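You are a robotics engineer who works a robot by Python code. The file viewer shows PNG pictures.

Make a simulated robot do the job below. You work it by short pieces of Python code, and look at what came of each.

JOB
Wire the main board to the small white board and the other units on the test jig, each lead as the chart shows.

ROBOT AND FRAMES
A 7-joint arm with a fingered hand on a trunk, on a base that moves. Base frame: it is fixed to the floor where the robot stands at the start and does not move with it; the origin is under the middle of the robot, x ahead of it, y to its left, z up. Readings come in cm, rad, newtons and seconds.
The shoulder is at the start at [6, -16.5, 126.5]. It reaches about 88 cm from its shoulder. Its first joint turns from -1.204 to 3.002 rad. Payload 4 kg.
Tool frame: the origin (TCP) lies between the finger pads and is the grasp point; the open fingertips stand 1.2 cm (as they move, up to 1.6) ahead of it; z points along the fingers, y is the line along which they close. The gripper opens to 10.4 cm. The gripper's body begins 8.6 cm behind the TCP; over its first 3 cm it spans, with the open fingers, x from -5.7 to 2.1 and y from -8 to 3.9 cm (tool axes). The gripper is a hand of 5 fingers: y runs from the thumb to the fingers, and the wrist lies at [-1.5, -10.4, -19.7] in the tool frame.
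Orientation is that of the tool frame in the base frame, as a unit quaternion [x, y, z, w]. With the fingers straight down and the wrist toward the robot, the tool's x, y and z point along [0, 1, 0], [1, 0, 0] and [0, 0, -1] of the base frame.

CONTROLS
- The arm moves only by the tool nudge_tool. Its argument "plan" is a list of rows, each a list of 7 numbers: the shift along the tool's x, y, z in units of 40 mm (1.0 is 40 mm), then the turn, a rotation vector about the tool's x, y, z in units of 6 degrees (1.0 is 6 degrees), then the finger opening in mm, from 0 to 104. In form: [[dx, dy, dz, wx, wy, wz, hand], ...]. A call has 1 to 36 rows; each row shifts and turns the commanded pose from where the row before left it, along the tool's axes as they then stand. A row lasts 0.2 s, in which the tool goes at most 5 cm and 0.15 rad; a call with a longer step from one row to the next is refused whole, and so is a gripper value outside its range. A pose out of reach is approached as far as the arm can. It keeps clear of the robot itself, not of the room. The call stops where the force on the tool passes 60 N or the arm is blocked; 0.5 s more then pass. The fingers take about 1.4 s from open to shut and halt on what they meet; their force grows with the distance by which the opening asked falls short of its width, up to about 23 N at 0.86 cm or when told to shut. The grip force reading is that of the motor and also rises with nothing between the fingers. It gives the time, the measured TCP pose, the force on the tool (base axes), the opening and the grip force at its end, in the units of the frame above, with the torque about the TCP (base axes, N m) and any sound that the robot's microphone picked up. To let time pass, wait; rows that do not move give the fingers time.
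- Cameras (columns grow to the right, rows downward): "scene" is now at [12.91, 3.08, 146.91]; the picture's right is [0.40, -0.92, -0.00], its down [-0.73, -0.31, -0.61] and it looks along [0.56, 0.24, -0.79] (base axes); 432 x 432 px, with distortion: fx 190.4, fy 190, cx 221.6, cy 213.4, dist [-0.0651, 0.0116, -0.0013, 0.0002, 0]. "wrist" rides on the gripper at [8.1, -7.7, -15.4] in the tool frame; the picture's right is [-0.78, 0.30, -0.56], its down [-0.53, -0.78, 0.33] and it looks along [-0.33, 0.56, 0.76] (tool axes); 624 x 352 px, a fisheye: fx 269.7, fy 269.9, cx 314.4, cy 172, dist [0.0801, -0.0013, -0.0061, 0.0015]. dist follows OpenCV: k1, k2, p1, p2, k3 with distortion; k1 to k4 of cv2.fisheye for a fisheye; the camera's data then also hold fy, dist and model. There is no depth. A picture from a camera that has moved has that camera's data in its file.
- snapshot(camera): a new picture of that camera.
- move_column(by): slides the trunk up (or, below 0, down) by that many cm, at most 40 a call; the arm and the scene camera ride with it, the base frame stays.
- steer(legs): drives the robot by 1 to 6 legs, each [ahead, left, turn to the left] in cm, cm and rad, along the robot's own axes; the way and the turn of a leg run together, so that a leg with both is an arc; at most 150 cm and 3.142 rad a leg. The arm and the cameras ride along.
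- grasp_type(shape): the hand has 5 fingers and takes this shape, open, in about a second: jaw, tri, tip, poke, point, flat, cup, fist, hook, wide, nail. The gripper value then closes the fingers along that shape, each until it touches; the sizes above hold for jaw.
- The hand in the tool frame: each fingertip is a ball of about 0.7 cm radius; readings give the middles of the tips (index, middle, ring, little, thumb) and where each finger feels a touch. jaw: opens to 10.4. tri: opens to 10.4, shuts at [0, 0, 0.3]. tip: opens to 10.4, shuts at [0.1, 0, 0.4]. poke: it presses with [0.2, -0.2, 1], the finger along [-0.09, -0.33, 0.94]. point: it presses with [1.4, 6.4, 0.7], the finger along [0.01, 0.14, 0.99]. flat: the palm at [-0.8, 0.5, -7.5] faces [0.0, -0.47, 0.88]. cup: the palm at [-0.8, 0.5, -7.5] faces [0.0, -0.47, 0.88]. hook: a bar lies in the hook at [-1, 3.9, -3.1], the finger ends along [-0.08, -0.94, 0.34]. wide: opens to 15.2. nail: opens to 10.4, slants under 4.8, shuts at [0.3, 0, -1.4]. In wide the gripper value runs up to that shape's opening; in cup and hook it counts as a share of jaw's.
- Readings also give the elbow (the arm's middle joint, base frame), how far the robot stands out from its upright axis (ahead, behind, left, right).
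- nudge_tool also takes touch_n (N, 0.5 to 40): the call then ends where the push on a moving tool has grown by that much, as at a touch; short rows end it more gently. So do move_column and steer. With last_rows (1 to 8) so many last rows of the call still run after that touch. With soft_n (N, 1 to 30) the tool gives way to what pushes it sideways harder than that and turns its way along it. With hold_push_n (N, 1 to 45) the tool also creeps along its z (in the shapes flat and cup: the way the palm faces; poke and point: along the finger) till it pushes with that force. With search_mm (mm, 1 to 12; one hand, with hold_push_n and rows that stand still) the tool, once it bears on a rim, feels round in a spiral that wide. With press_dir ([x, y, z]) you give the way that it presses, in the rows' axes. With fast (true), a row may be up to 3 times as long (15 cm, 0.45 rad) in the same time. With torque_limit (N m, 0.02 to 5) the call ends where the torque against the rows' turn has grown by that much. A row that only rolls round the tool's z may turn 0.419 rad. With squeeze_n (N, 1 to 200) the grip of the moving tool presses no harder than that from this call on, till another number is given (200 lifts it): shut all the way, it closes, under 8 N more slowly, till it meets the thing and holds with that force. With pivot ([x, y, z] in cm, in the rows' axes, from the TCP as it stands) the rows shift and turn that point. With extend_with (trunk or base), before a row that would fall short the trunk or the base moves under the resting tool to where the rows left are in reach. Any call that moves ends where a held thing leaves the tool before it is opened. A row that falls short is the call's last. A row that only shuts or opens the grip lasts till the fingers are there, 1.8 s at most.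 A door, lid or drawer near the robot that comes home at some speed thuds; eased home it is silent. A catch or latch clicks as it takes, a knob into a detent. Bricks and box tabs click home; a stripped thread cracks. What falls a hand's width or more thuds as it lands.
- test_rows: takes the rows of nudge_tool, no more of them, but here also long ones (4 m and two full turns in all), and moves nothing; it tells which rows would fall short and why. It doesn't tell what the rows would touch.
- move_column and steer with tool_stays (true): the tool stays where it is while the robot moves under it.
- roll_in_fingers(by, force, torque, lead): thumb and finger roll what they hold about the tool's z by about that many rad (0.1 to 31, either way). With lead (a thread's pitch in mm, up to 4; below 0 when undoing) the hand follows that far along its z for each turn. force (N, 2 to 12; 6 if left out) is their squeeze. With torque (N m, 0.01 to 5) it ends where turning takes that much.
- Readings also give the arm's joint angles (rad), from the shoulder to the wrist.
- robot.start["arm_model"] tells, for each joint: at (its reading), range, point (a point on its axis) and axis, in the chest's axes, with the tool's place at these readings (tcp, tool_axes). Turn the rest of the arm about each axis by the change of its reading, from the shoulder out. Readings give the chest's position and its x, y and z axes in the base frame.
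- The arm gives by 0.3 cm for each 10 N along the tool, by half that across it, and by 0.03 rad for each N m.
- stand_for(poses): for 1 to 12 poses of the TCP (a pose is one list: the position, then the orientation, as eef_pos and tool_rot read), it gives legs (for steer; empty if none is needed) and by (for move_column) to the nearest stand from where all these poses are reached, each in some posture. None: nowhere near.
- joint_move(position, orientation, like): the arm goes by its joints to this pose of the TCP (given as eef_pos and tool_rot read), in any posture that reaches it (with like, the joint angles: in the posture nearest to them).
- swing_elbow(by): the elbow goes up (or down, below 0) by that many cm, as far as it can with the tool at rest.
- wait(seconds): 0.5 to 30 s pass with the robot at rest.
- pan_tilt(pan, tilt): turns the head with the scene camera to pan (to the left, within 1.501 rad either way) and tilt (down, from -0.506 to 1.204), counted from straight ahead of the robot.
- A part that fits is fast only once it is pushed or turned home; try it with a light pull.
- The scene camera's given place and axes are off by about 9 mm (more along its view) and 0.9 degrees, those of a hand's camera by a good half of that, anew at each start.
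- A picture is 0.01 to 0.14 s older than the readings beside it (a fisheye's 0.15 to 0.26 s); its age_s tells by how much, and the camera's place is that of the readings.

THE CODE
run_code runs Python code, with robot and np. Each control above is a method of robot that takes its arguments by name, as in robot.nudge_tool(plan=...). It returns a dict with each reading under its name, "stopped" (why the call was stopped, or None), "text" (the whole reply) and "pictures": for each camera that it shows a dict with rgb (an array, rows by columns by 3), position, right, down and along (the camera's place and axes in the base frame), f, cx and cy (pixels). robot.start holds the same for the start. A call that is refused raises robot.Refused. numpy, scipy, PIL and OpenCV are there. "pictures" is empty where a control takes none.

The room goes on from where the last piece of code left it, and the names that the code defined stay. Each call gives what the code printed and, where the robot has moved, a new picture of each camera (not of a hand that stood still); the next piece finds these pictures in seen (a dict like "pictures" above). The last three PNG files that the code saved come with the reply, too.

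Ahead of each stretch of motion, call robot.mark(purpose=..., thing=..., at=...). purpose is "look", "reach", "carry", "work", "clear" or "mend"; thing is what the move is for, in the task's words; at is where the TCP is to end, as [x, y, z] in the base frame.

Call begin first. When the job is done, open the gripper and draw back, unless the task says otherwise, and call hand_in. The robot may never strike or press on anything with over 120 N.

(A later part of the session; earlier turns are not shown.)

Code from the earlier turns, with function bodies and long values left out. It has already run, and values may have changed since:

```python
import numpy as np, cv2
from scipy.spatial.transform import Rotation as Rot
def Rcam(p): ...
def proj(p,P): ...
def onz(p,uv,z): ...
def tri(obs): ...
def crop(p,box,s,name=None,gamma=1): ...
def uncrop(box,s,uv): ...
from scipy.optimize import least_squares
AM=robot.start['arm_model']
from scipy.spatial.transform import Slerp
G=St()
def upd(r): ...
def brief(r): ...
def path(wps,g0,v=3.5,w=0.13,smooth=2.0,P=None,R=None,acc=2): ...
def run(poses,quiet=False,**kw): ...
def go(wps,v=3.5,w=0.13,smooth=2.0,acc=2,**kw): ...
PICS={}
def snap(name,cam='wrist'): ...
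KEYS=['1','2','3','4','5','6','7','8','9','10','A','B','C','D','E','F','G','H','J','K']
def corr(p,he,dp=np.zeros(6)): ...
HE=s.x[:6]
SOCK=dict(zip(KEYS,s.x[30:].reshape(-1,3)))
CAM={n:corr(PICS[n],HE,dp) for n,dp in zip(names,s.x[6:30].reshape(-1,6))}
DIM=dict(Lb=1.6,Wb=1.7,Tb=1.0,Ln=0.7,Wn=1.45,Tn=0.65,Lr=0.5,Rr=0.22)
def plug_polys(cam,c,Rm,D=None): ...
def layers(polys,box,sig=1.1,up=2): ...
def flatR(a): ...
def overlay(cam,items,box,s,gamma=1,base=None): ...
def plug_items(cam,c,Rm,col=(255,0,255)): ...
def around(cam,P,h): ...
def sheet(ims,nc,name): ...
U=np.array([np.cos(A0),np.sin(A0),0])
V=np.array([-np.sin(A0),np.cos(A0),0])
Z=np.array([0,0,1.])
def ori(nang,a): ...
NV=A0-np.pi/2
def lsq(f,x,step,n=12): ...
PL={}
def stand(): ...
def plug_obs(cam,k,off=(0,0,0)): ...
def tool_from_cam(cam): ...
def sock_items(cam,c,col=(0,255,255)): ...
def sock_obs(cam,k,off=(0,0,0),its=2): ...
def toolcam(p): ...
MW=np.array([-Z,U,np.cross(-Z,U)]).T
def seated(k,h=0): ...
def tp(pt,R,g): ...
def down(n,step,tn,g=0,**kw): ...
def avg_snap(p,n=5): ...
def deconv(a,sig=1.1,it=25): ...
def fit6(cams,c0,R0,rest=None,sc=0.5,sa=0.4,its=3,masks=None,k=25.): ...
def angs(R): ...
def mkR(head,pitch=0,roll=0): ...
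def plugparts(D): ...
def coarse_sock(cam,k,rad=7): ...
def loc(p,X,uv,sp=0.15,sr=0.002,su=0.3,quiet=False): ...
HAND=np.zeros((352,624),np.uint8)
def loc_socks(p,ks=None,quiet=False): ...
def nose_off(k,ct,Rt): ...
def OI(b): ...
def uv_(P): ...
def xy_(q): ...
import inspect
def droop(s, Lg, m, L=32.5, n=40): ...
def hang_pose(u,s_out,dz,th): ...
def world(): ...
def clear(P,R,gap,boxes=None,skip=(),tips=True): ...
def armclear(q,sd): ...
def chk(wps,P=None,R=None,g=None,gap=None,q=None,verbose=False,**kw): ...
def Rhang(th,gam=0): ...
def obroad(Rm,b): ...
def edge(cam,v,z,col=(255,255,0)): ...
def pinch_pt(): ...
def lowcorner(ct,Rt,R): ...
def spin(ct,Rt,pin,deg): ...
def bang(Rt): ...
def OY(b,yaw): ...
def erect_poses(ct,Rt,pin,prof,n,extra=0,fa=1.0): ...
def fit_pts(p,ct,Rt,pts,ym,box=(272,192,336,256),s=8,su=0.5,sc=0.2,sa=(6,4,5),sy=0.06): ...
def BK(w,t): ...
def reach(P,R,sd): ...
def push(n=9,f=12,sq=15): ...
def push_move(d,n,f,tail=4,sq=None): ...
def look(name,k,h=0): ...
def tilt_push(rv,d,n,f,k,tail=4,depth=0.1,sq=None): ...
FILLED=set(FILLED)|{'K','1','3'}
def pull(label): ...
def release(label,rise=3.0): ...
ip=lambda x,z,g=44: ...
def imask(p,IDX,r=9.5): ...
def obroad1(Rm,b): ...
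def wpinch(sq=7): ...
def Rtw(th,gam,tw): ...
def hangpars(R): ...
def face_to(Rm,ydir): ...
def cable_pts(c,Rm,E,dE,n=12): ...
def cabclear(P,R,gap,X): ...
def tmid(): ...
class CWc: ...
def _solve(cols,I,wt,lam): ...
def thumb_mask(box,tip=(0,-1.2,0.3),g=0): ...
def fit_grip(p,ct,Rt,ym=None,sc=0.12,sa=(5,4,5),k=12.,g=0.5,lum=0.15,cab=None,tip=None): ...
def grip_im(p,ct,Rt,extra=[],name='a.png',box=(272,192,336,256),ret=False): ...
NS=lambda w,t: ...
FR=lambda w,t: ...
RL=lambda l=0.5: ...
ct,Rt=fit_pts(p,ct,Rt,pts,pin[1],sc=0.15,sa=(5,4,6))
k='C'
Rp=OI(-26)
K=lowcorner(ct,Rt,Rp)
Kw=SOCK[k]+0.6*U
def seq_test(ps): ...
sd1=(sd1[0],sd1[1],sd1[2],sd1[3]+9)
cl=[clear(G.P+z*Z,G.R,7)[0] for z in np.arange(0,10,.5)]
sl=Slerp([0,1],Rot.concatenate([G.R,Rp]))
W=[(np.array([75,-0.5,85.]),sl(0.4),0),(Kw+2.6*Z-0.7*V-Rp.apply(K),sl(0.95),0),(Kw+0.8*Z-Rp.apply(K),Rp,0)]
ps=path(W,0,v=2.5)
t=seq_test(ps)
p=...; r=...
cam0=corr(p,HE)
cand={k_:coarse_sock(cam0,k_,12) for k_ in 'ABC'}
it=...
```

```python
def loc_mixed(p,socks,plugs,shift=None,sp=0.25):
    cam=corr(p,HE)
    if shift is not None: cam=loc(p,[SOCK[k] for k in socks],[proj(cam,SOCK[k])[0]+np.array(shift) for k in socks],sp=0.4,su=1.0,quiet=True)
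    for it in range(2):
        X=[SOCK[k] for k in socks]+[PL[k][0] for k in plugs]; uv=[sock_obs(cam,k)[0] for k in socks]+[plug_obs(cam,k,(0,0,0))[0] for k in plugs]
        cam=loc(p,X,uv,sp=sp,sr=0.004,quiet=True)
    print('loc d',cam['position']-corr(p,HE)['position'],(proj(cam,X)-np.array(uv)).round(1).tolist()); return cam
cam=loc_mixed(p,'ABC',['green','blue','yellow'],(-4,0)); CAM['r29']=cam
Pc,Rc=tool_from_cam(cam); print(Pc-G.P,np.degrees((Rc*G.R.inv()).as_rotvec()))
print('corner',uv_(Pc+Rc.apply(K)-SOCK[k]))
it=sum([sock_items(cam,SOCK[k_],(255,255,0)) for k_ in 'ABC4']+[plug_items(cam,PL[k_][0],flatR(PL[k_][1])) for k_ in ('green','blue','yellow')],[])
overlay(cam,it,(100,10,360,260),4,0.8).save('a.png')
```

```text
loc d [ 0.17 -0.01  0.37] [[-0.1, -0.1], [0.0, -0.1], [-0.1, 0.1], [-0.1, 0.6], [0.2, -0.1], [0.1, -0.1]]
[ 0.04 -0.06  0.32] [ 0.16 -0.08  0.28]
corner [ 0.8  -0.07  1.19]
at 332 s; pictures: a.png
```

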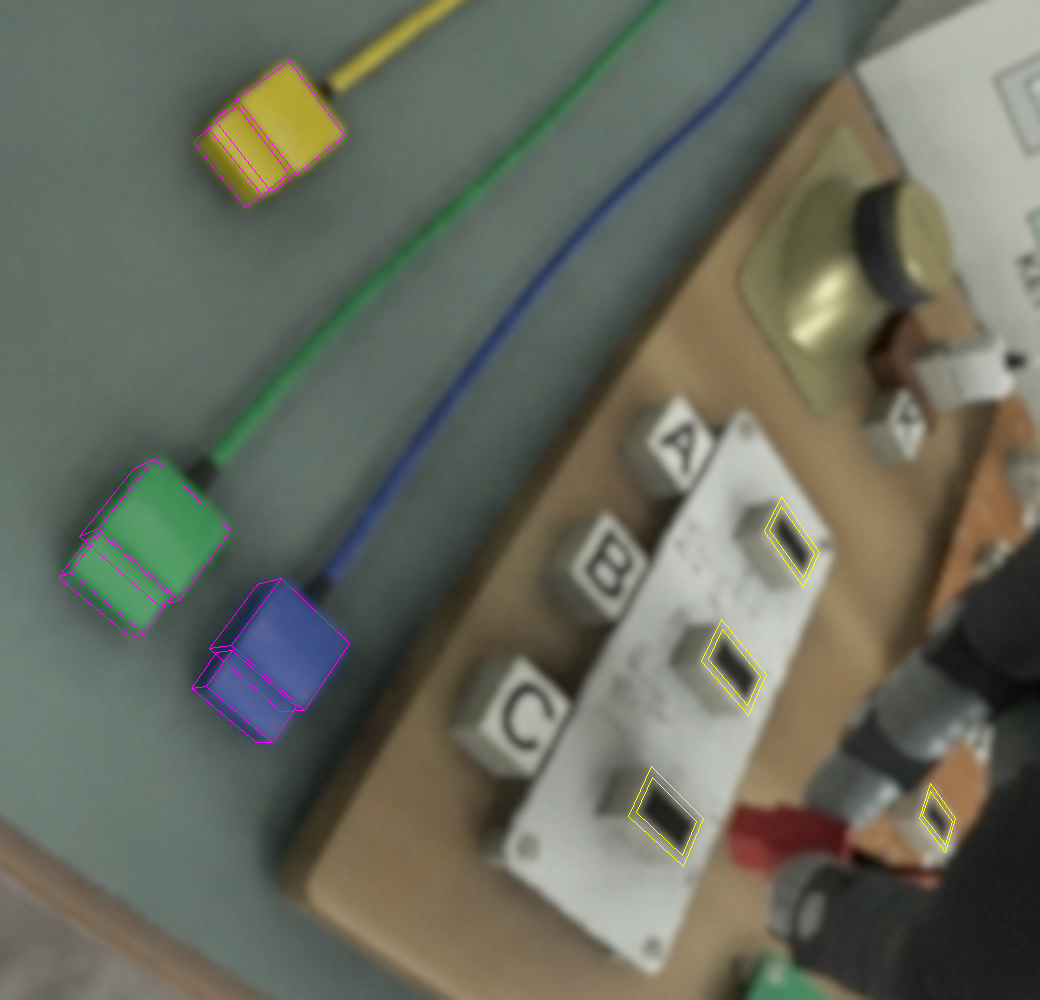

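```python
G.P,G.R=Pc,Rc
Kw=SOCK[k]+0.45*U
robot.mark(purpose="work",thing="red lead, plug into socket C",at=(Kw-0.5*Z-Rp.apply(K)).tolist())
r=go([(Kw+0.3*Z-Rp.apply(K),Rp,0)],v=0.6,acc=1,quiet=True)
r=down(10,0.08,1.6)
p=snap('r30'); cam=loc_mixed(p,'AB',['green','blue','yellow'],(-4,0)); CAM['r30']=cam; Pc,Rc=tool_from_cam(cam); print('corner',uv_(Pc+Rc.apply(K)-SOCK[k]))
grip_im(p,ct,Rt,extra=sock_items(cam,SOCK[k],(255,255,0)),box=(264,188,328,252))
```

```text
t 334.9 | eef_pos [73.31, 5.81, 83.13] | tool_rot [-0.019, 0.975, 0.006, 0.223] | wrist_force [0.7, -0.5, 0.9] | wrist_torque [-0.01, -0.01, -0.01] | finger_gap 0.49 | grip_force 6.8 | joint angles [0.03, 0.377, -0.691, 2.119, -0.419, -1.621, 0.501] | elbow [88.98, -26.57, 93.72]
   >> stopped in row 6: the force on the tool changed by as much as was asked; the commanded pose now lies on the row's line, as far along as the tool got ['touch: [[0.03, 0.45, 0.35], -, -, -, [-0.02, -0.55, 0.32]]', "joints allow a turn about the tool's z of: [1.396, -4.538]", "stopped in row 6: the force on the tool changed by as much as was asked; the commanded pose now lies on the row's line, as far along as the tool got"]
[[0.15, 0.91, 0.43], [-0.78, -0.21, -6.0], [-2.46, -0.44, -6.57], [-3.71, -0.48, -7.1], [-0.08, -1.13, 0.37]]
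loc d [ 0.05 -0.35  0.39] [[-0.0, -0.1], [1.4, -0.9], [-0.2, 1.2], [-1.3, 0.0], [0.4, 4.0]]
corner [0.31 0.05 0.31]
at 335 s; pictures: scene, wrist, a.png
```

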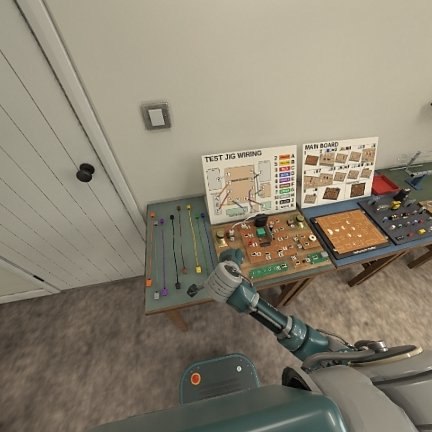

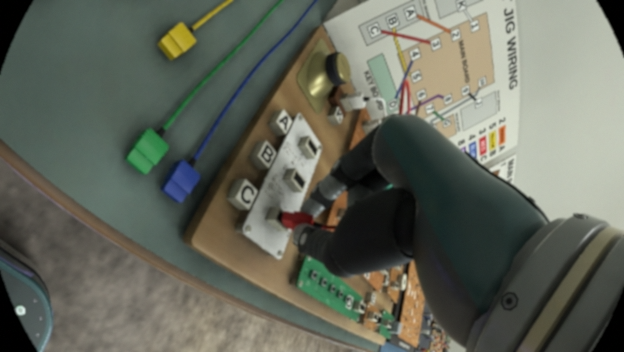

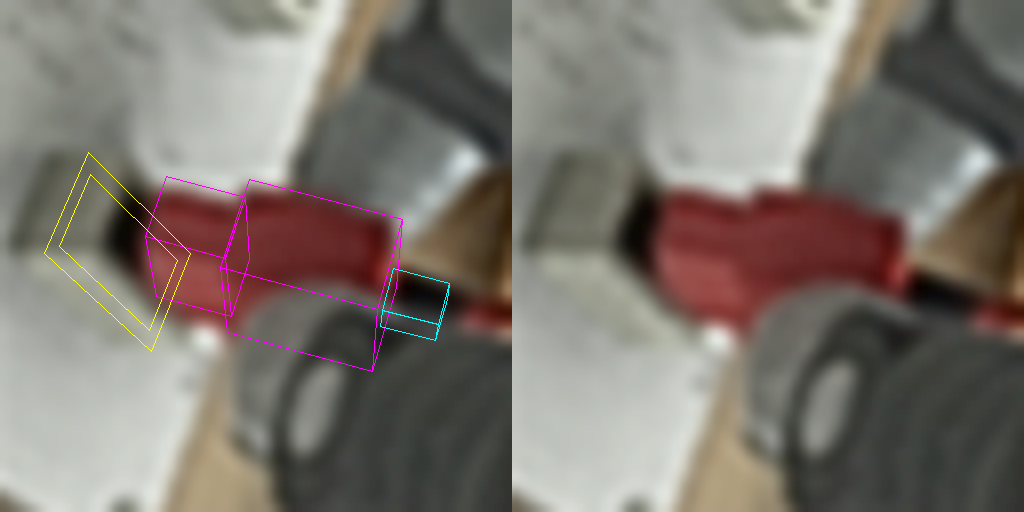

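```python
src='''
def vis_socks(cam,ks=None):
    out=[]
    for k in ks or [k for k in KEYS if k not in FILLED]:
        u=proj(cam,SOCK[k])[0]; v=SOCK[k]-cam['position']; dist=np.linalg.norm(v)
        if not(16<u[0]<608 and 16<u[1]<336) or HAND[int(u[1]),int(u[0])] or dist>32 or np.hypot(u[0]-314,u[1]-172)>295 or -v[2]/dist<0.2: continue
        out.append(k)
    return out
def loc_auto(p,ks=None,skip=(),plugs=(),quiet=False):
    """common shift from dark-slot matching over all visible sockets, then fine fits"""
    cam=corr(p,HE); ks=[k for k in vis_socks(cam,ks) if k not in skip]
    g=cv2.GaussianBlur(p['rgb'].astype(np.float32).max(2),(0,0),0.8); sc=[]; Rm=Rcam(cam)
    gs=np.arange(-0.55,0.56,0.05); D=np.array([(a,b) for a in gs for b in gs]); sh=D[:,:1]*Rm[:,0]+D[:,1:]*Rm[:,1]
    inn=np.array([(a,0,0) for a in (-.5,-.25,0,.25,.5)]); rim=np.array([(a,b,0) for a in (-.6,0,.6) for b in (-.48,.48)]+[(-.88,0,0),(.88,0,0)])
    tot=np.zeros(len(D)); M=np.array([U,V,Z])
    for k in ks:
        def samp(o):
            uv=proj(cam,((SOCK[k]+o@M)[None]-sh[:,None]).reshape(-1,3)).astype(np.float32); return cv2.remap(g,uv[:,:1].copy(),uv[:,1:].copy(),cv2.INTER_LINEAR).reshape(len(D),-1).mean(1)
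        a,b=samp(inn),samp(rim); s=np.clip((b-a)/(b+a+10),0,1); tot+=s; sc.append(s)
    i=int(np.argmax(tot-0.1*np.sum(D**2,1))); cam=corr(p,HE,np.r_[sh[i],0,0,0]); ks=[k for k,s in zip(ks,sc) if s[i]>0.12]
    for it in range(2):
        ob={k:sock_obs(cam,k,its=2) for k in ks}; ob={k:v[0] for k,v in ob.items() if v[1]<11 and np.linalg.norm(v[0]-proj(cam,SOCK[k])[0])<3}
        X=[SOCK[k] for k in ob]+[PL[k][0] for k in plugs]; uv=list(ob.values())+[plug_obs(cam,k,(0,0,0))[0] for k in plugs]
        if not X: break
        cam=loc(p,X,uv,sp=0.2,sr=0.003,quiet=True)
    if not quiet: print('loc d',cam['position']-corr(p,HE)['position'],dict(zip(list(ob)+list(plugs),np.linalg.norm(proj(cam,X)-np.array(uv),axis=1).round(1).tolist())) if X else None)
    return cam
'''
open('lib13.py','w').write(src); exec(src)
loc_auto(PICS['r29']); loc_auto(PICS['r10'],skip='3')
cam=loc_auto(p,skip='C',plugs=['green','blue','yellow']); CAM['r30']=cam; Pc,Rc=tool_from_cam(cam); print('corner',uv_(Pc+Rc.apply(K)-SOCK[k]))
grip_im(p,ct,Rt,extra=sock_items(cam,SOCK[k],(255,255,0)),box=(264,188,328,252))
```

```text
loc d [0.04 0.04 0.43] {'A': 0.2, 'B': 0.1, 'C': 0.1}
loc d [-0.   -0.01 -0.02] {'2': 0.0, '4': 0.4, '5': 0.2, 'A': 0.1, 'B': 0.1, 'C': 0.1}
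loc d [ 0.21 -0.1  -0.12] {'A': 0.2, 'B': 0.1, 'green': 0.5, 'blue': 0.2, 'yellow': 0.2}
corner [ 0.49  0.12 -0.28]
at 335 s; pictures: a.png
```

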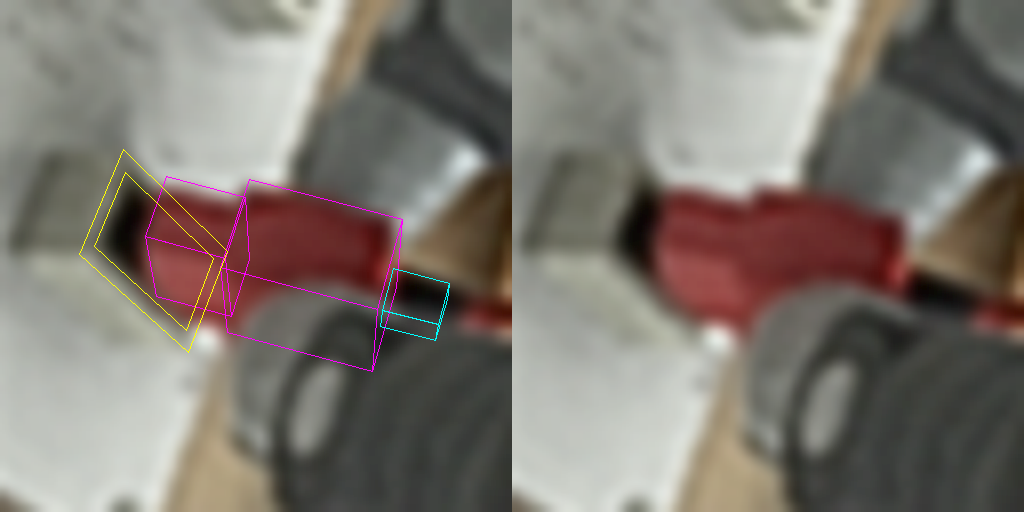

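```python
G.P,G.R=Pc,Rc; pin=tmid()
def erect_in(k,ct,Rt,pin,dlean=0,n=6,f=3.5,depth=0.25,tail=2,sq=None):
    K=lowcorner(ct,Rt,G.R); l=G.R.apply(Rt[:,0]); al=np.degrees(np.arctan2(l@U,-l[2])); sg=-np.sign(al)
    Kn=G.P+G.R.apply(K); pw=G.P+G.R.apply(pin); arm=pw-Kn; poses=[]
    for i in range(0,n+1):
        fr=i/n; a=al*(1-fr); Q=Rot.from_rotvec(np.radians(al*fr)*V); R_=Rot.from_rotvec(np.radians(dlean*fr)*V)*G.R
        Kw=SOCK[k]+sg*(0.78-depth*np.tan(np.radians(abs(a)))-0.05*fr)*U; Kw[2]=Kn[2]
        a_=Q.apply(arm); a_-=V*(a_@V)*fr
        poses.append((Kw+a_-R_.apply(pin),R_,0))
    kw={} if sq is None else dict(squeeze_n=sq)
    r=run(poses+[poses[-1]]*tail,hold_push_n=f,press_dir=poses[n//2][1].inv().apply([0,0,-1.]).tolist(),**kw); print('al',al)
    return spin(ct,Rt,pin,al-dlean)
ct,Rt=erect_in(k,ct,Rt,pin)
def look(name,k,plugs=(),box=(264,188,328,252),skip=()):
    p=snap(name); cam=loc_auto(p,skip=[k]+list(skip),plugs=plugs); CAM[name]=cam; G.P,G.R=tool_from_cam(cam); print('nose',nose_off(k,ct,Rt),'pinch over socket',uv_(G.P+G.R.apply(tmid())-SOCK[k]))
    d=deconv(avg_snap(p,3),it=10); tc=toolcam(p); bk=np.array([BK(w_,t_) for w_,t_ in [(-1,-1),(1,-1),(1,1),(-1,1)]])@MW.T
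    ex=[((255,255,0),proj(cam,seated(k)+bk)),((0,255,255),proj(cam,seated(k,0.71)+bk))]+sock_items(cam,SOCK[k],(0,255,0))
    sheet([overlay(cam,ex,box,8,0.7,base=d),overlay(cam,[((255,0,255),uv) for l,uv in plug_polys(tc,ct,Rt) if l>1],box,8,0.7,base=d),crop(d,box,8,gamma=0.7)],3,'a.png'); return p
p=look('r31',k,plugs=['green','blue','yellow'])
```

```text
t 336.8 | eef_pos [72.8, 5.7, 82.93] | tool_rot [-0.017, 0.974, 0.007, 0.225] | wrist_force [2.9, 0.4, 3.6] | wrist_torque [0.03, -0.05, 0.0] | finger_gap 0.48 | grip_force 6.6 | joint angles [0.028, 0.361, -0.705, 2.114, -0.443, -1.627, 0.506] | elbow [88.61, -26.45, 93.42]
   >> None ['mean force: [2.77, 1.05, 4.45]', 'touch: [[0.13, 0.39, 0.39], -, -, -, [-0.14, -0.49, 0.33]]', "joints allow a turn about the tool's z of: [1.396, -4.538]"]
   err [0.08 0.22 0.1 ] [ 0.13 -0.21 -0.2 ]
al -31.339297695923186
loc d [0.16 0.07 0.02] {'A': 0.1, 'B': 0.1, 'green': 0.3, 'blue': 0.2, 'yellow': 0.1}
nose [ 0.24 -0.13 -0.26] pinch over socket [0.05 0.03 1.39]
at 337 s; pictures: scene, wrist, a.png
```

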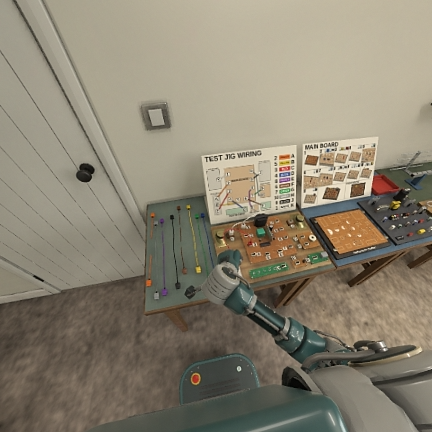

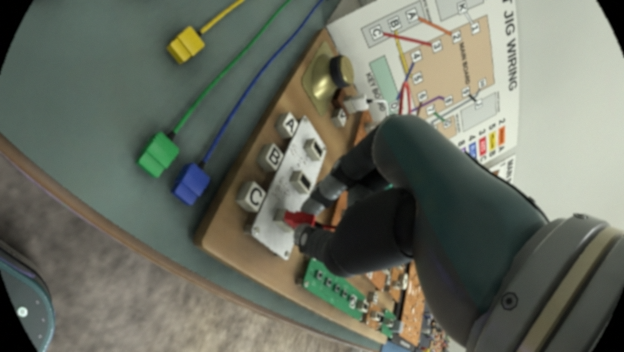

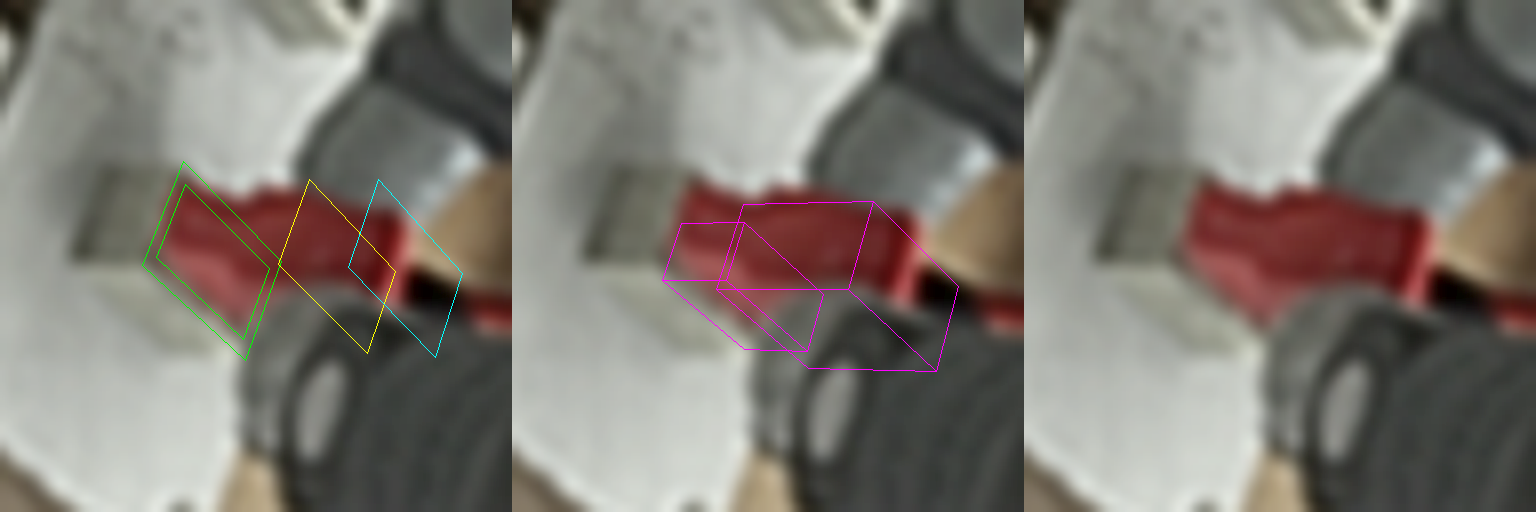

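```python
bx=(264,188,328,252)
pts=[(NS(-1,-1),(183,187)),(NS(-1,1),(163,243)),(FR(-1,-1),(263,188)),(BK(-1,-1),(402,218)),(BK(-1,1),(383,300)),(RL(0.7),(475,312))]
c_,R_=spin(ct,Rt,pin,22); c_,R_=fit_pts(p,c_,R_,pts,tmid()[1],box=bx,sc=0.15,sa=(4,4,12))
print('l',uv_(G.R.apply(R_[:,0])),'pin in plug',R_.T@(tmid()-c_))
for w_ in (-1,1): print('nose corner',w_,uv_(G.P+G.R.apply(c_+R_@NS(w_,0))-SOCK[k]))
grip_im(p,c_,R_,extra=sock_items(CAM['r31'],SOCK[k],(255,255,0)),box=bx)
```

```text
held c [-0.14 -0.04  0.8 ] b -48.0 tilt -1.5 twist 0.6 nose [ 0.89 -0.08  1.73] [-0.3 -0.  -0.4  0.1 -0.5 -0.4  0.7 -0.3 -0.3  0.2  0.7  0.3]
l [-0.38 -0.02 -0.93] pin in plug [-0.19 -0.42  0.01]
nose corner -1 [-0.81  0.02  0.03]
nose corner 1 [ 0.49  0.03 -0.5 ]
at 337 s; pictures: a.png
```

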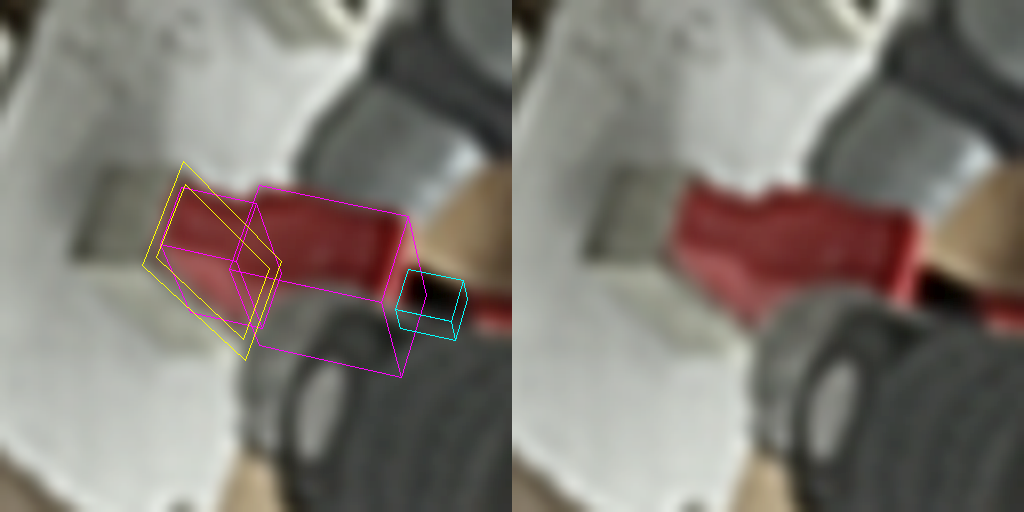

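```python
ct,Rt=c_,R_
P,R=G.P.copy(),G.R; Q0=SOCK[k]+0.75*U
P1=P+0.3*Z+0.22*U-0.05*V; poses=[(P+0.15*Z+0.08*U,R,0),(P1,R,0),(P1,R,0)]
for i in range(1,5):
    Q=Rot.from_rotvec(-np.radians(18*i/4)*V); poses.append((Q0+Q.apply(P1-Q0)+0.03*U*i/4+0.1*Z*i/4,Q*R,0))
r=run(poses+[poses[-1]],squeeze_n=13,touch_n=8)
p=look('r32',k,plugs=['green','blue'])
```

```text
t 338.3 | eef_pos [72.71, 5.53, 83.11] | tool_rot [-0.02, 0.972, 0.005, 0.236] | wrist_force [0.2, 0.1, -0.3] | wrist_torque [-0.02, 0.02, -0.03] | finger_gap 0.01 | grip_force 6.9 | joint angles [0.031, 0.358, -0.716, 2.11, -0.463, -1.644, 0.492] | elbow [88.26, -26.29, 93.33]
   >> stopped in row 5: the held thing left the tool; the commanded pose is now the measured one ["joints allow a turn about the tool's z of: [1.396, -4.538]", 'stopped in row 5: the held thing left the tool; the commanded pose is now the measured one']
   err [0.12 0.08 0.15] [-1.28 16.51  0.08]
loc d [0.18 0.01 0.14] {'A': 0.2, 'B': 0.2, 'green': 0.4, 'blue': 0.3}
nose [-0.11 -0.15 -0.09] pinch over socket [ 0.2  -0.06  1.81]
at 340 s; pictures: scene, wrist, a.png
```

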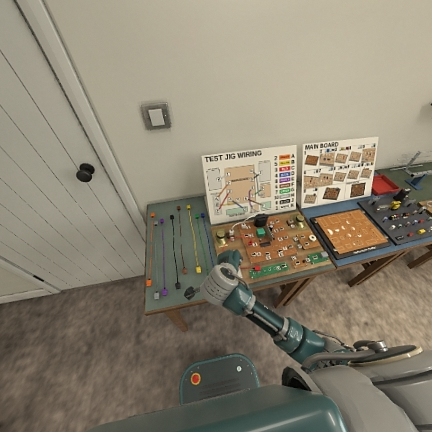

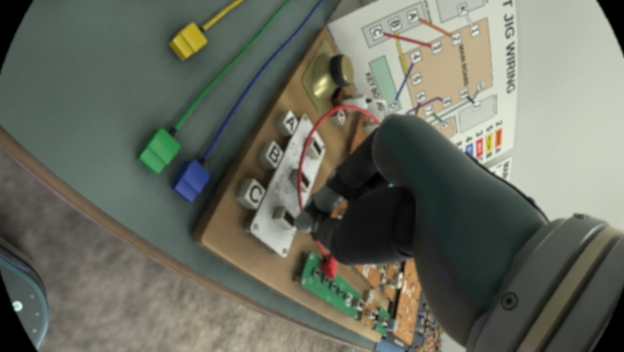

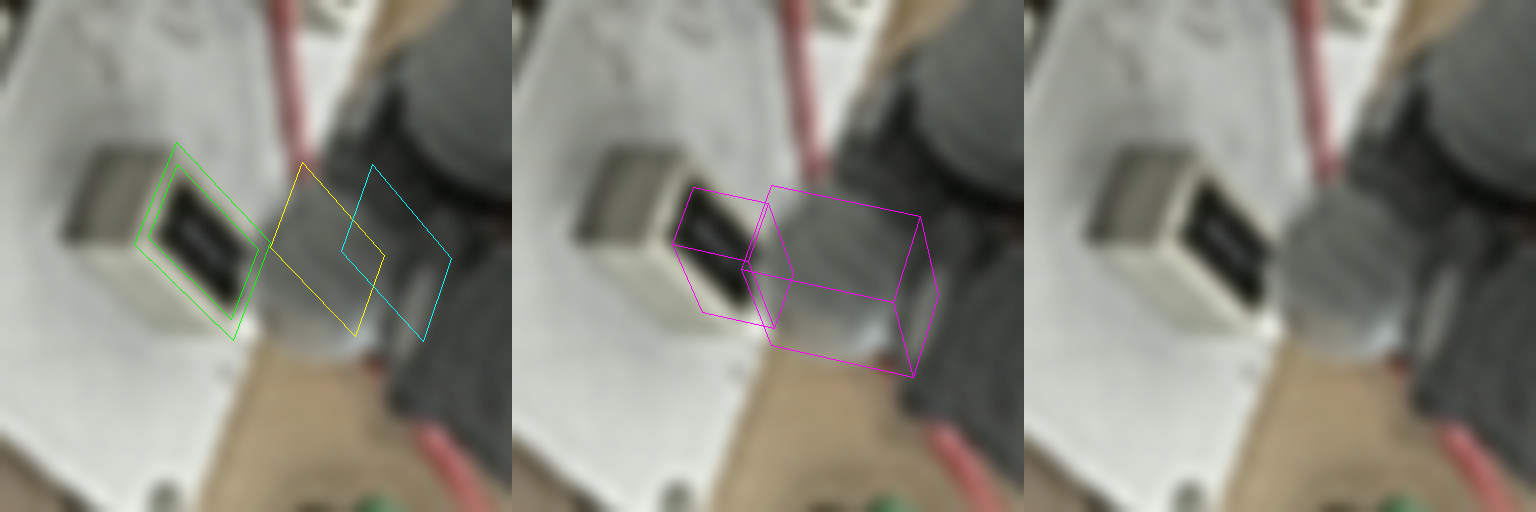

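```python
G.g=0
s=snap('s4','scene'); cam=CAM['r32']
sheet([crop(deconv(avg_snap(p,3),it=8),(296,236,366,306),9,gamma=0.75),crop(s,(225,225,295,295),9,gamma=0.8)],2,'a.png')
print(onz(cam,[(331,266)],81.3),onz(cam,[(331,266)],80.8),onz(s,[(252,270)],81.2))
```

```text
[[80.97  5.22 81.3 ]] [[81.89  5.56 80.8 ]] [[79.25  5.52 81.2 ]]
at 340 s; pictures: a.png
```

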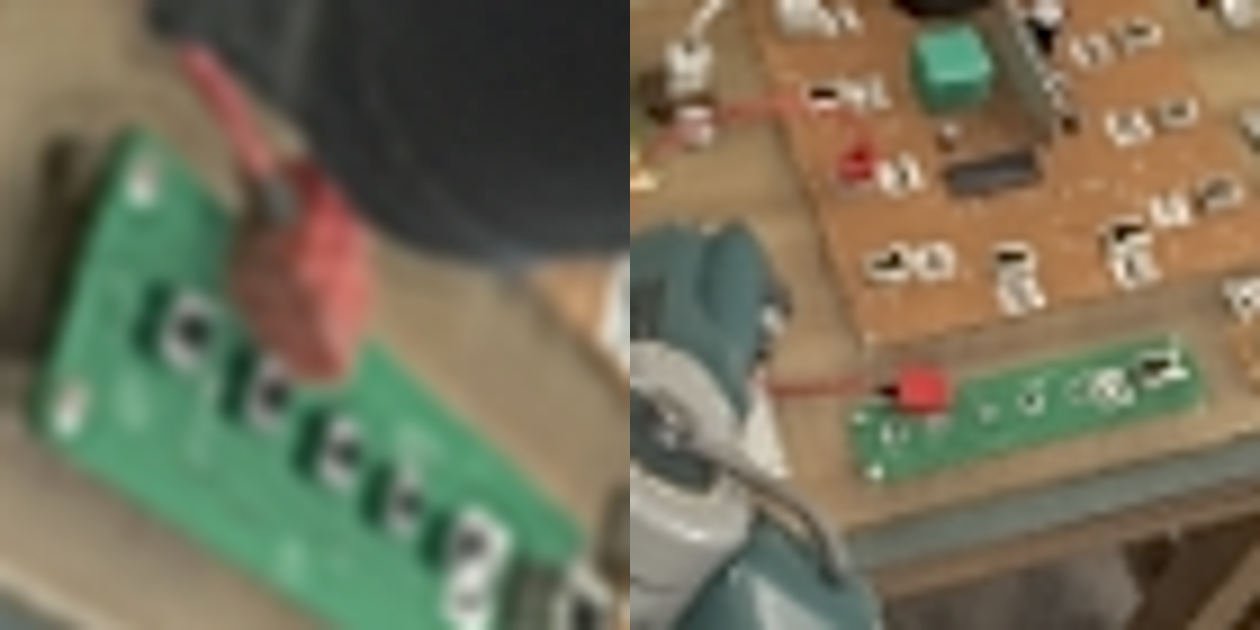

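```python
bs=(225,225,295,295)
so={'4':(887-630,265),'5':(1012-630,260),'6':(1126-630,237),'7':(1221-630,192),'8':(1180-630,110),'9':(1141-630,36),'2':(824-630,95),'D':(1159-630,368)}
X=np.array([SOCK[k_] for k_ in so]); uv=uncrop(bs,9,list(so.values()))
def locS(s,X,uv):
    r_=least_squares(lambda d:np.r_[((proj(corr(s,np.zeros(6),d),X)-uv)/0.3).ravel(),d[:3]/0.9,d[3:]/0.016],np.zeros(6)); print(r_.x,(r_.fun[:-6]*0.3).round(1)); return corr(s,np.zeros(6),r_.x),r_.x
sc_,SD=locS(s,X,uv)
Xp,e=tri([(cam,uncrop((296,236,366,306),9,(303,270))),(sc_,uncrop(bs,9,(922-630,390)))]); print(Xp,e)
out=[]; res=[]
for roll in (30,60,85):
    R0=mkR(-10,15,roll); c_,R_,e=fit6([cam],Xp-0.3*R0[:,0],R0,sc=0.15,sa=0.3); print(uv_(c_),angs(R_),R_[:,2],e); res.append((c_,R_))
    out+=[overlay(cam,plug_items(cam,c_,R_),(311,246,351,286),10,0.75),overlay(sc_,plug_items(sc_,c_,R_),(247,258,267,278),20,0.8)]
sheet(out[0::2]+out[1::2],3,'a.png')
```

```text
[ 0.48 -0.47 -0.01 -0.   -0.    0.01] [ 0.1 -0.   0.1 -0.   0.1 -0.2  0.1  0.1 -0.1  0.1 -0.4 -0.2  0.1 -0.  -0.   0.3]
[81.66  5.61 80.76] [array([ 0.6, -1. ]), array([0.1, 0.3])]
[81.48  2.41 80.62] [58.7 29.2 60.7] [ 0.86 -0.5   0.04] 6.46747186717485
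[81.61  1.76 81.59] [-65.2 -67.8  14.4] [-0.31 -0.91 -0.28] 6.953896199824921
[81.78  1.87 81.39] [-55.8 -64.8  19.1] [-0.31 -0.91 -0.27] 6.8033830260434245
at 340 s; pictures: a.png
```

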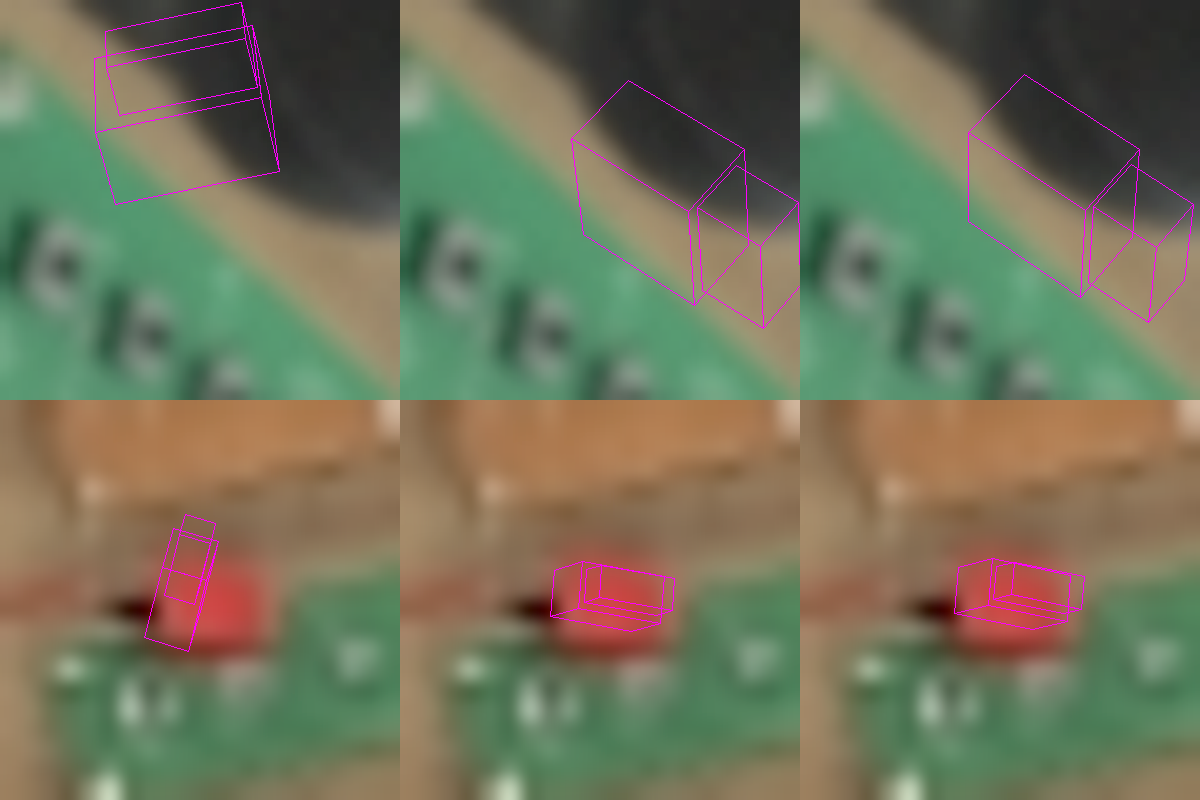

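```python
p=snap('r33'); cam=dict(cam); cam['rgb']=p['rgb']; CAM['r33']=cam
out=[]; res=[]
for roll in (10,40,70):
    R0=mkR(-10,5,roll); c_,R_,e=fit6([cam],Xp-0.3*R0[:,0],R0,sc=0.12,sa=0.3); print(uv_(c_),angs(R_),R_[:,2],e); res.append((c_,R_))
    out+=[overlay(cam,plug_items(cam,c_,R_),(311,246,351,286),10,0.75),overlay(sc_,plug_items(sc_,c_,R_),(247,258,267,278),20,0.8)]
sheet(out[0::2]+out[1::2],3,'a.png')
bk=(296,236,366,306); print('keys',uv_(onz(cam,uncrop(bk,9,[(195,328),(272,395),(348,452),(405,502),(478,545)]),80.9)))
print('keys scene',uv_(onz(sc_,uncrop(bs,9,[(892-630,434),(937-630,425),(985-630,412),(1031-630,399)]),80.9)))
print('board',uv_(onz(cam,uncrop(bk,9,[(135,125),(40,410),(600,535)]),80.3)))
```

```text
[81.82  1.48 80.77] [ 12.8   2.6 -11.9] [-0.    0.21  0.98] 12.383878532066987
[81.81  1.48 80.79] [ 15.2   1.9 -12.5] [-0.03  0.22  0.98] 11.828859479230584
[81.73  1.44 80.83] [ 14.2   1.7 -12.3] [-0.02  0.21  0.98] 12.581093031151886
keys [[79.73  0.24 80.9 ]
 [81.64  0.2  80.9 ]
 [83.71  0.23 80.9 ]
 [85.5   0.17 80.9 ]
 [87.93  0.32 80.9 ]]
keys scene [[79.98  0.29 80.9 ]
 [81.88  0.25 80.9 ]
 [83.97  0.33 80.9 ]
 [86.01  0.43 80.9 ]]
board [[78.48  1.81 80.3 ]
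 [78.5  -1.15 80.3 ]
 [93.71  1.95 80.3 ]]
at 340 s; pictures: a.png
```

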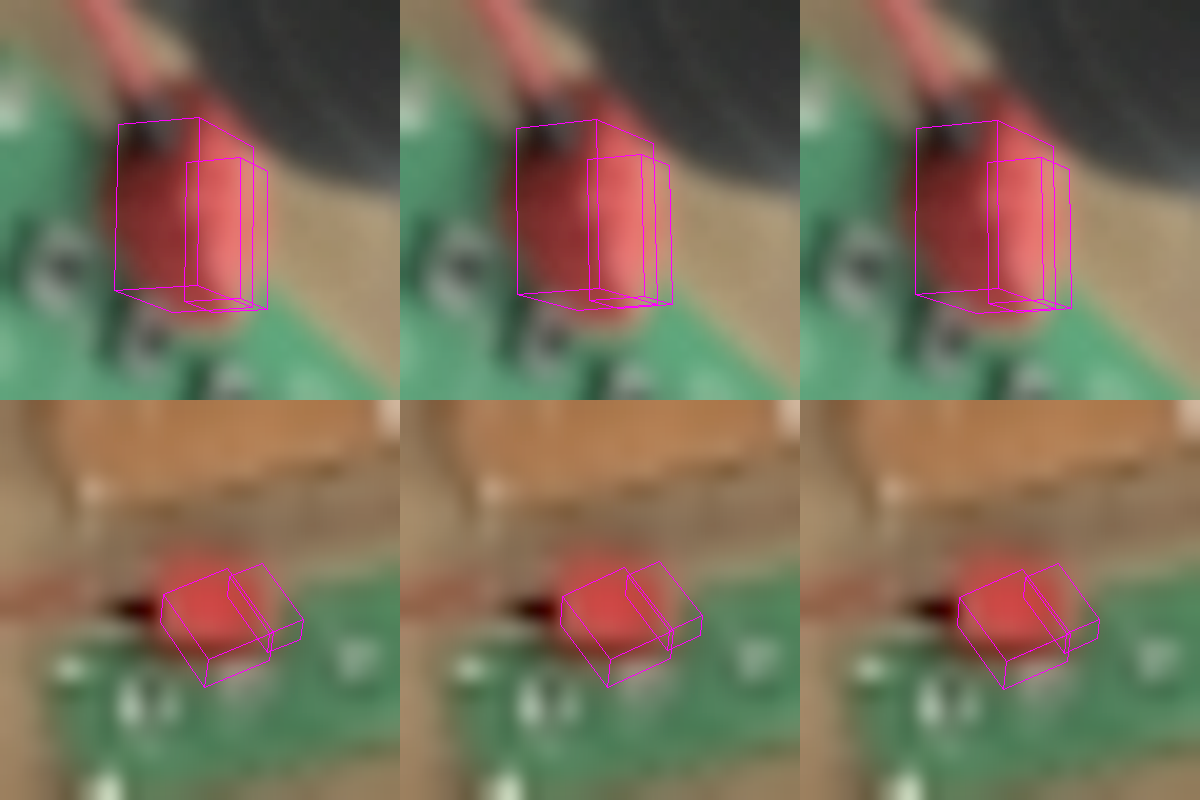

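```python
src='''
def alpha_map(img,box,col,rad=3,bgq=None):
    x0,y0,x1,y1=box; I=img[y0:y1,x0:x1].astype(np.float32)
    f={'red':lambda I:I[...,0]-1.3*I[...,1]+0.0*I[...,2],'orange':lambda I:I[...,0]-0.9*I[...,1]-1.0*I[...,2],'yellow':lambda I:np.minimum(I[...,0],I[...,1]*1.15)-1.7*I[...,2],
       'green':lambda I:I[...,1]-0.9*I[...,0]-0.35*I[...,2],'blue':lambda I:I[...,2]-0.6*I[...,0]-0.55*I[...,1],'purple':lambda I:np.minimum(I[...,0]*1.2,I[...,2])-1.15*I[...,1]}[col](I)
    f=np.maximum(f,0); m=cv2.dilate(cv2.GaussianBlur(f,(0,0),0.6),cv2.getStructuringElement(cv2.MORPH_ELLIPSE,(2*rad+1,2*rad+1)))
    return np.clip(f/np.maximum(m*0.9,0.4*f.max()),0,1)
def fit_sil(views,c0,R0,col,sc=0.4,sa=0.4,k=0.25,rest=None,h=22,extra=None):
    """views: (cam,img,mask(box) or None,sigma)"""
    c,R=np.array(c0,float),np.array(R0); D=[]
    for cm,img,mk,sig in views:
        s=cm['f']/np.linalg.norm(c-cm['position']); box=around(cm,c+0.35*R[:,0],int(2.0*s+3)); D.append((cm,box,alpha_map(img,box,col,max(2,int(s*0.22))),mk(box) if mk else 1.0,sig))
    VV=np.vstack([v for v,f in plugparts(DIM)[1:]])
    for it in range(3):
        Ws=[]
        for cm,box,A,M,sig in D:
            q=proj(cm,[c-R[:,0]*1.5,c-R[:,0]*5])-np.array(box[:2]); s=cm['f']/np.linalg.norm(c-cm['position'])
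            Ws.append(cv2.line(np.ones(A.shape,np.float32),tuple(int(round(v)) for v in q[0]),tuple(int(round(v)) for v in q[1]),0,max(1,int(0.9*s)))*M)
        def f(x):
            c_=c+x[:3]; R_=Rot.from_rotvec(x[3:]).as_matrix()@R; out=[]
            for (cm,box,A,M,sig),W in zip(D,Ws):
                L=layers(plug_polys(cm,c_,R_),box,sig*(2.0 if it==0 else 1)); out.append(((1-L[0]-L.get(1,0)-(cv2.GaussianBlur(A,(0,0),1.7*sig) if it==0 else A))*W).ravel()/k)
            out+=[(c_-c0)/sc,Rot.from_matrix(R_@np.array(R0).T).as_rotvec()/sa]
            if extra: out.append(extra(c_,R_))
            return np.concatenate(out)
        x,e=lsq(f,np.zeros(6),[.008]*3+[.012]*3,8); c=c+x[:3]; R=Rot.from_rotvec(x[3:]).as_matrix()@R
    return c,R,np.sum(f(x*0)**2)
'''
open('lib14.py','w').write(src); exec(src)
ia=avg_snap(p,3); out=[]; res=[]
for hd,pit,roll in ((-15,10,0),(-15,10,40),(-15,10,-40),(-15,10,80)):
    R0=mkR(hd,pit,roll); c_,R_,e=fit_sil([(cam,ia,None,1.1),(sc_,s['rgb'],None,0.8)],Xp-0.3*R0[:,0],R0,'red',sc=0.4,sa=0.5); print(uv_(c_),angs(R_),R_[:,2],e); res.append((c_,R_))
    out+=[overlay(cam,plug_items(cam,c_,R_),(311,246,351,286),9,0.75),overlay(sc_,plug_items(sc_,c_,R_),(247,258,267,278),18,0.8)]
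sheet(out[0::2]+out[1::2],4,'a.png')
```

```text
[81.7   1.76 80.71] [ -7.3   3.7 -10.4] [0.09 0.17 0.98] 215.90914301528926
[81.65  1.74 80.74] [ -6.5   3.9 -10.2] [0.09 0.17 0.98] 226.30930135921105
[81.65  1.97 80.69] [-34.1  13.  -45.8] [0.54 0.52 0.66] 1294.8658607581742
[81.92  1.73 80.63] [-5.3  4.6 41. ] [-0.   -0.66  0.75] 555.8762199227741
at 340 s; pictures: a.png
```

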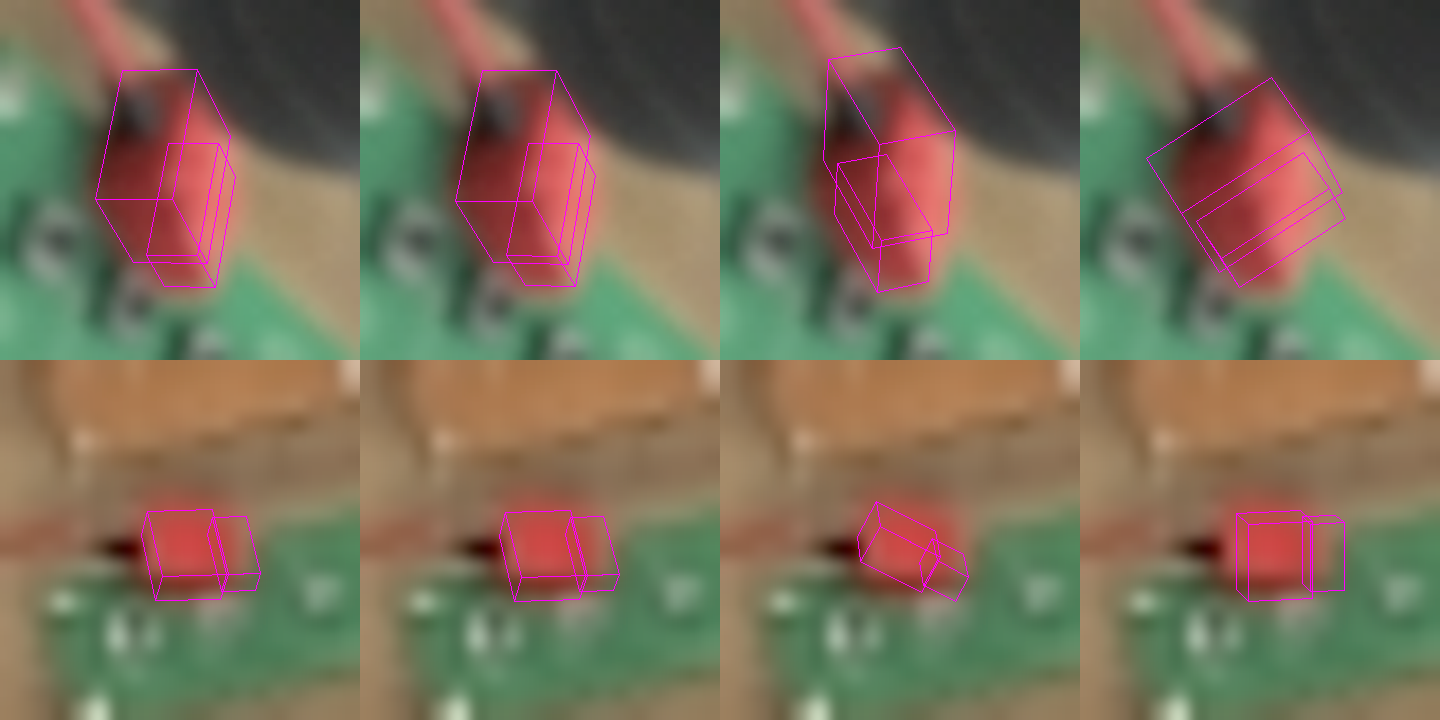

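```python
cP,RP=res[0]
Rq=OY(10,-12); cp=xy_([77.3,2.6,80.9])
W=[(G.P+1.5*Z,G.R,12),tp(cp+2.8*Z-0.3*V,Rq,20)]
chk(W,v=2); ps=path(W,0,v=2); print(seq_test(ps))
robot.mark(purpose="mend",thing="red lead, near its free plug",at=tp(cp,Rq,0)[0].tolist())
r=run(ps)
p=snap('r34'); cam=loc_auto(p); CAM['r34']=cam; s=snap('s5','scene')
overlay(cam,plug_items(cam,cP,RP)+[((255,255,0),proj(cam,xy_([u,2.6,80.9]))) for u in (75,76,77,78,79)],(200,130,400,320),5,0.8).save('a.png')
```

```text
Traceback (most recent call last):
  File "code172", line 4, in <module>
    chk(W,v=2); ps=path(W,0,v=2); print(seq_test(ps))
    ~~~^^^^^^^
IndexError: index 3 is out of bounds for axis 0 with size 3
at 340 s; pictures: none, as the robot has not moved
```

```python
Q0=np.array(AM['at'])
chk(W,v=2); ps=path(W,0,v=2); print(seq_test(ps))
robot.mark(purpose="mend",thing="red lead, near its free plug",at=tp(cp,Rq,0)[0].tolist())
r=run(ps)
p=snap('r34'); cam=loc_auto(p); CAM['r34']=cam; s=snap('s5','scene')
overlay(cam,plug_items(cam,cP,RP)+[((255,255,0),proj(cam,xy_([u,2.6,80.9]))) for u in (75,76,77,78,79)],(200,130,400,320),5,0.8).save('a.png')
```

```text
rows 9 clear [1.17, 1.83, 2.13, 2.08, 2.15, 2.34, 2.62, 2.44, 2.34] min (1.17, 'SC', [0.0, -1.2, 0.4]) arm (17.7, 'plate') ik 0.0 margin 0.28 q [-0.21  0.48 -0.18  2.22  0.19 -1.25  0.68]
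every row is in reach
t 342.7 | eef_pos [77.03, 5.98, 83.99] | tool_rot [0.08, 0.993, 0.007, -0.089] | wrist_force [1.0, -1.0, 0.3] | wrist_torque [-0.02, -0.02, -0.01] | finger_gap 1.94 | grip_force 0.0 | joint angles [-0.213, 0.49, -0.194, 2.227, 0.185, -1.251, 0.693] | elbow [93.41, -33.24, 95.65]
   >> None ["joints allow a turn about the tool's z of: [1.396, -4.189]"]
   err [-0.18 -0.   -0.1 ] [0.02 0.24 0.1 ]
Traceback (most recent call last):
  File "code173", line 5, in <module>
    p=snap('r34'); cam=loc_auto(p); CAM['r34']=cam; s=snap('s5','scene')
                       ~~~~~~~~^^^
  File "code24", line 29, in sock_obs
    r_=sock_roi(cam,c+x[0]*e1+x[1]*e2,1,toponly=True)
  File "code24", line 12, in sock_roi
    P=sock_polys(cam,c,D)
  File "code23", line 5, in sock_polys
    D=D or SD; Vv,F=boxfaces(-D['Lo']/2,D['Lo']/2,D['Wo'],D['H']); Vv=Vv-[0,0,D['H']/2]
                              ~^^^^^^
IndexError: only integers, slices (`:`), ellipsis (`...`), numpy.newaxis (`None`) and integer or boolean arrays are valid indices
at 343 s; pictures: scene, wrist
```

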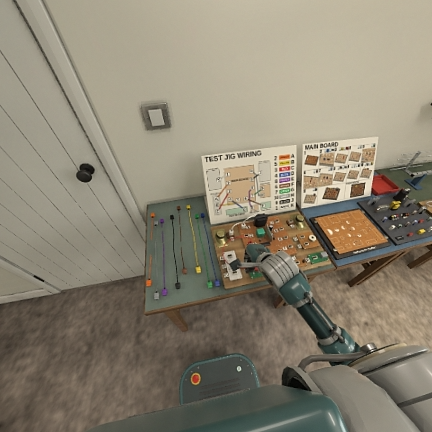

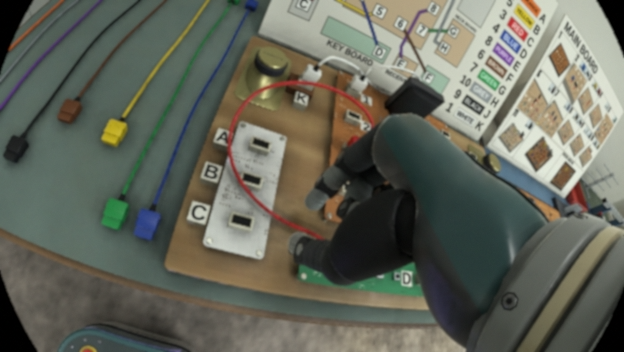

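```python
SCD=SD
SD=dict(Lo=1.77,Wo=1.06,H=0.86,Ls=1.5,Ws=0.75)
PROT={n:globals()[n] for n in 'Q0 RNG PT AX TCP0 TR0 SD RS DIM PIN HE MW SOCK U V Z HAND LUT GAM SIG TOOLCAM KEYS ZT ZP NV VE A0 PL G AM'.split()}
PROT.update({n:f for n,f in globals().items() if inspect.isfunction(f) and len(n)>1})
def guard():
    for n,v in PROT.items():
        if globals().get(n) is not v and not inspect.isfunction(globals().get(n)): print('restored',n); globals()[n]=v
cam=loc_auto(p,skip='B',plugs=['green','blue']); CAM['r34']=cam
def trace(img,col,seeds,half=4):
    out=[]; a=img.astype(np.float32); f={'red':a[...,0]-1.3*a[...,1]}[col]
    for x,y in seeds:
        w=np.maximum(f[y-half:y+half+1,x],0)**2; out.append((x,y-half+np.sum(w*np.arange(2*half+1))/w.sum()))
    return np.array(out)
uv=trace(p['rgb'],'red',[(270,213),(280,219),(290,225),(300,229),(310,233),(316,235)]); print(uv)
for z in (80.6,81.0,81.4): print(z,uv_(onz(cam,uv,z))[:,:2].round(2).tolist())
overlay(cam,plug_items(cam,cP,RP)+[((255,255,0),proj(cam,cP-l*RP[:,0])) for l in (2,3,4,5,6)],(220,160,380,300),6,0.8).save('a.png')
print([uv_(cP-l*RP[:,0]) for l in (3,4,5)])
c33=CAM['r33']; print(uv_(onz(c33,[(317.5,242),(321,248)],80.9)))
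```

```text
loc d [ 0.14 -0.03 -0.03] {'2': 0.1, 'A': 0.1, 'C': 0.1, 'green': 0.5, 'blue': 0.2}
[[270.   212.08]
 [280.   218.51]
 [290.   223.84]
 [300.   227.93]
 [310.   232.15]
 [316.   235.43]]
80.6 [[75.36, 3.42], [76.26, 3.12], [77.15, 2.9], [78.05, 2.77], [78.96, 2.62], [79.52, 2.47]]
81.0 [[75.27, 3.27], [76.16, 2.97], [77.03, 2.76], [77.91, 2.63], [78.8, 2.49], [79.35, 2.34]]
81.4 [[75.19, 3.12], [76.05, 2.83], [76.91, 2.62], [77.77, 2.5], [78.64, 2.36], [79.18, 2.21]]
[array([78.75,  2.28, 80.91]), array([77.76,  2.45, 80.97]), array([76.78,  2.62, 81.03])]
[[78.25  2.48 80.9 ]
 [79.11  2.3  80.9 ]]
at 343 s; pictures: a.png
```

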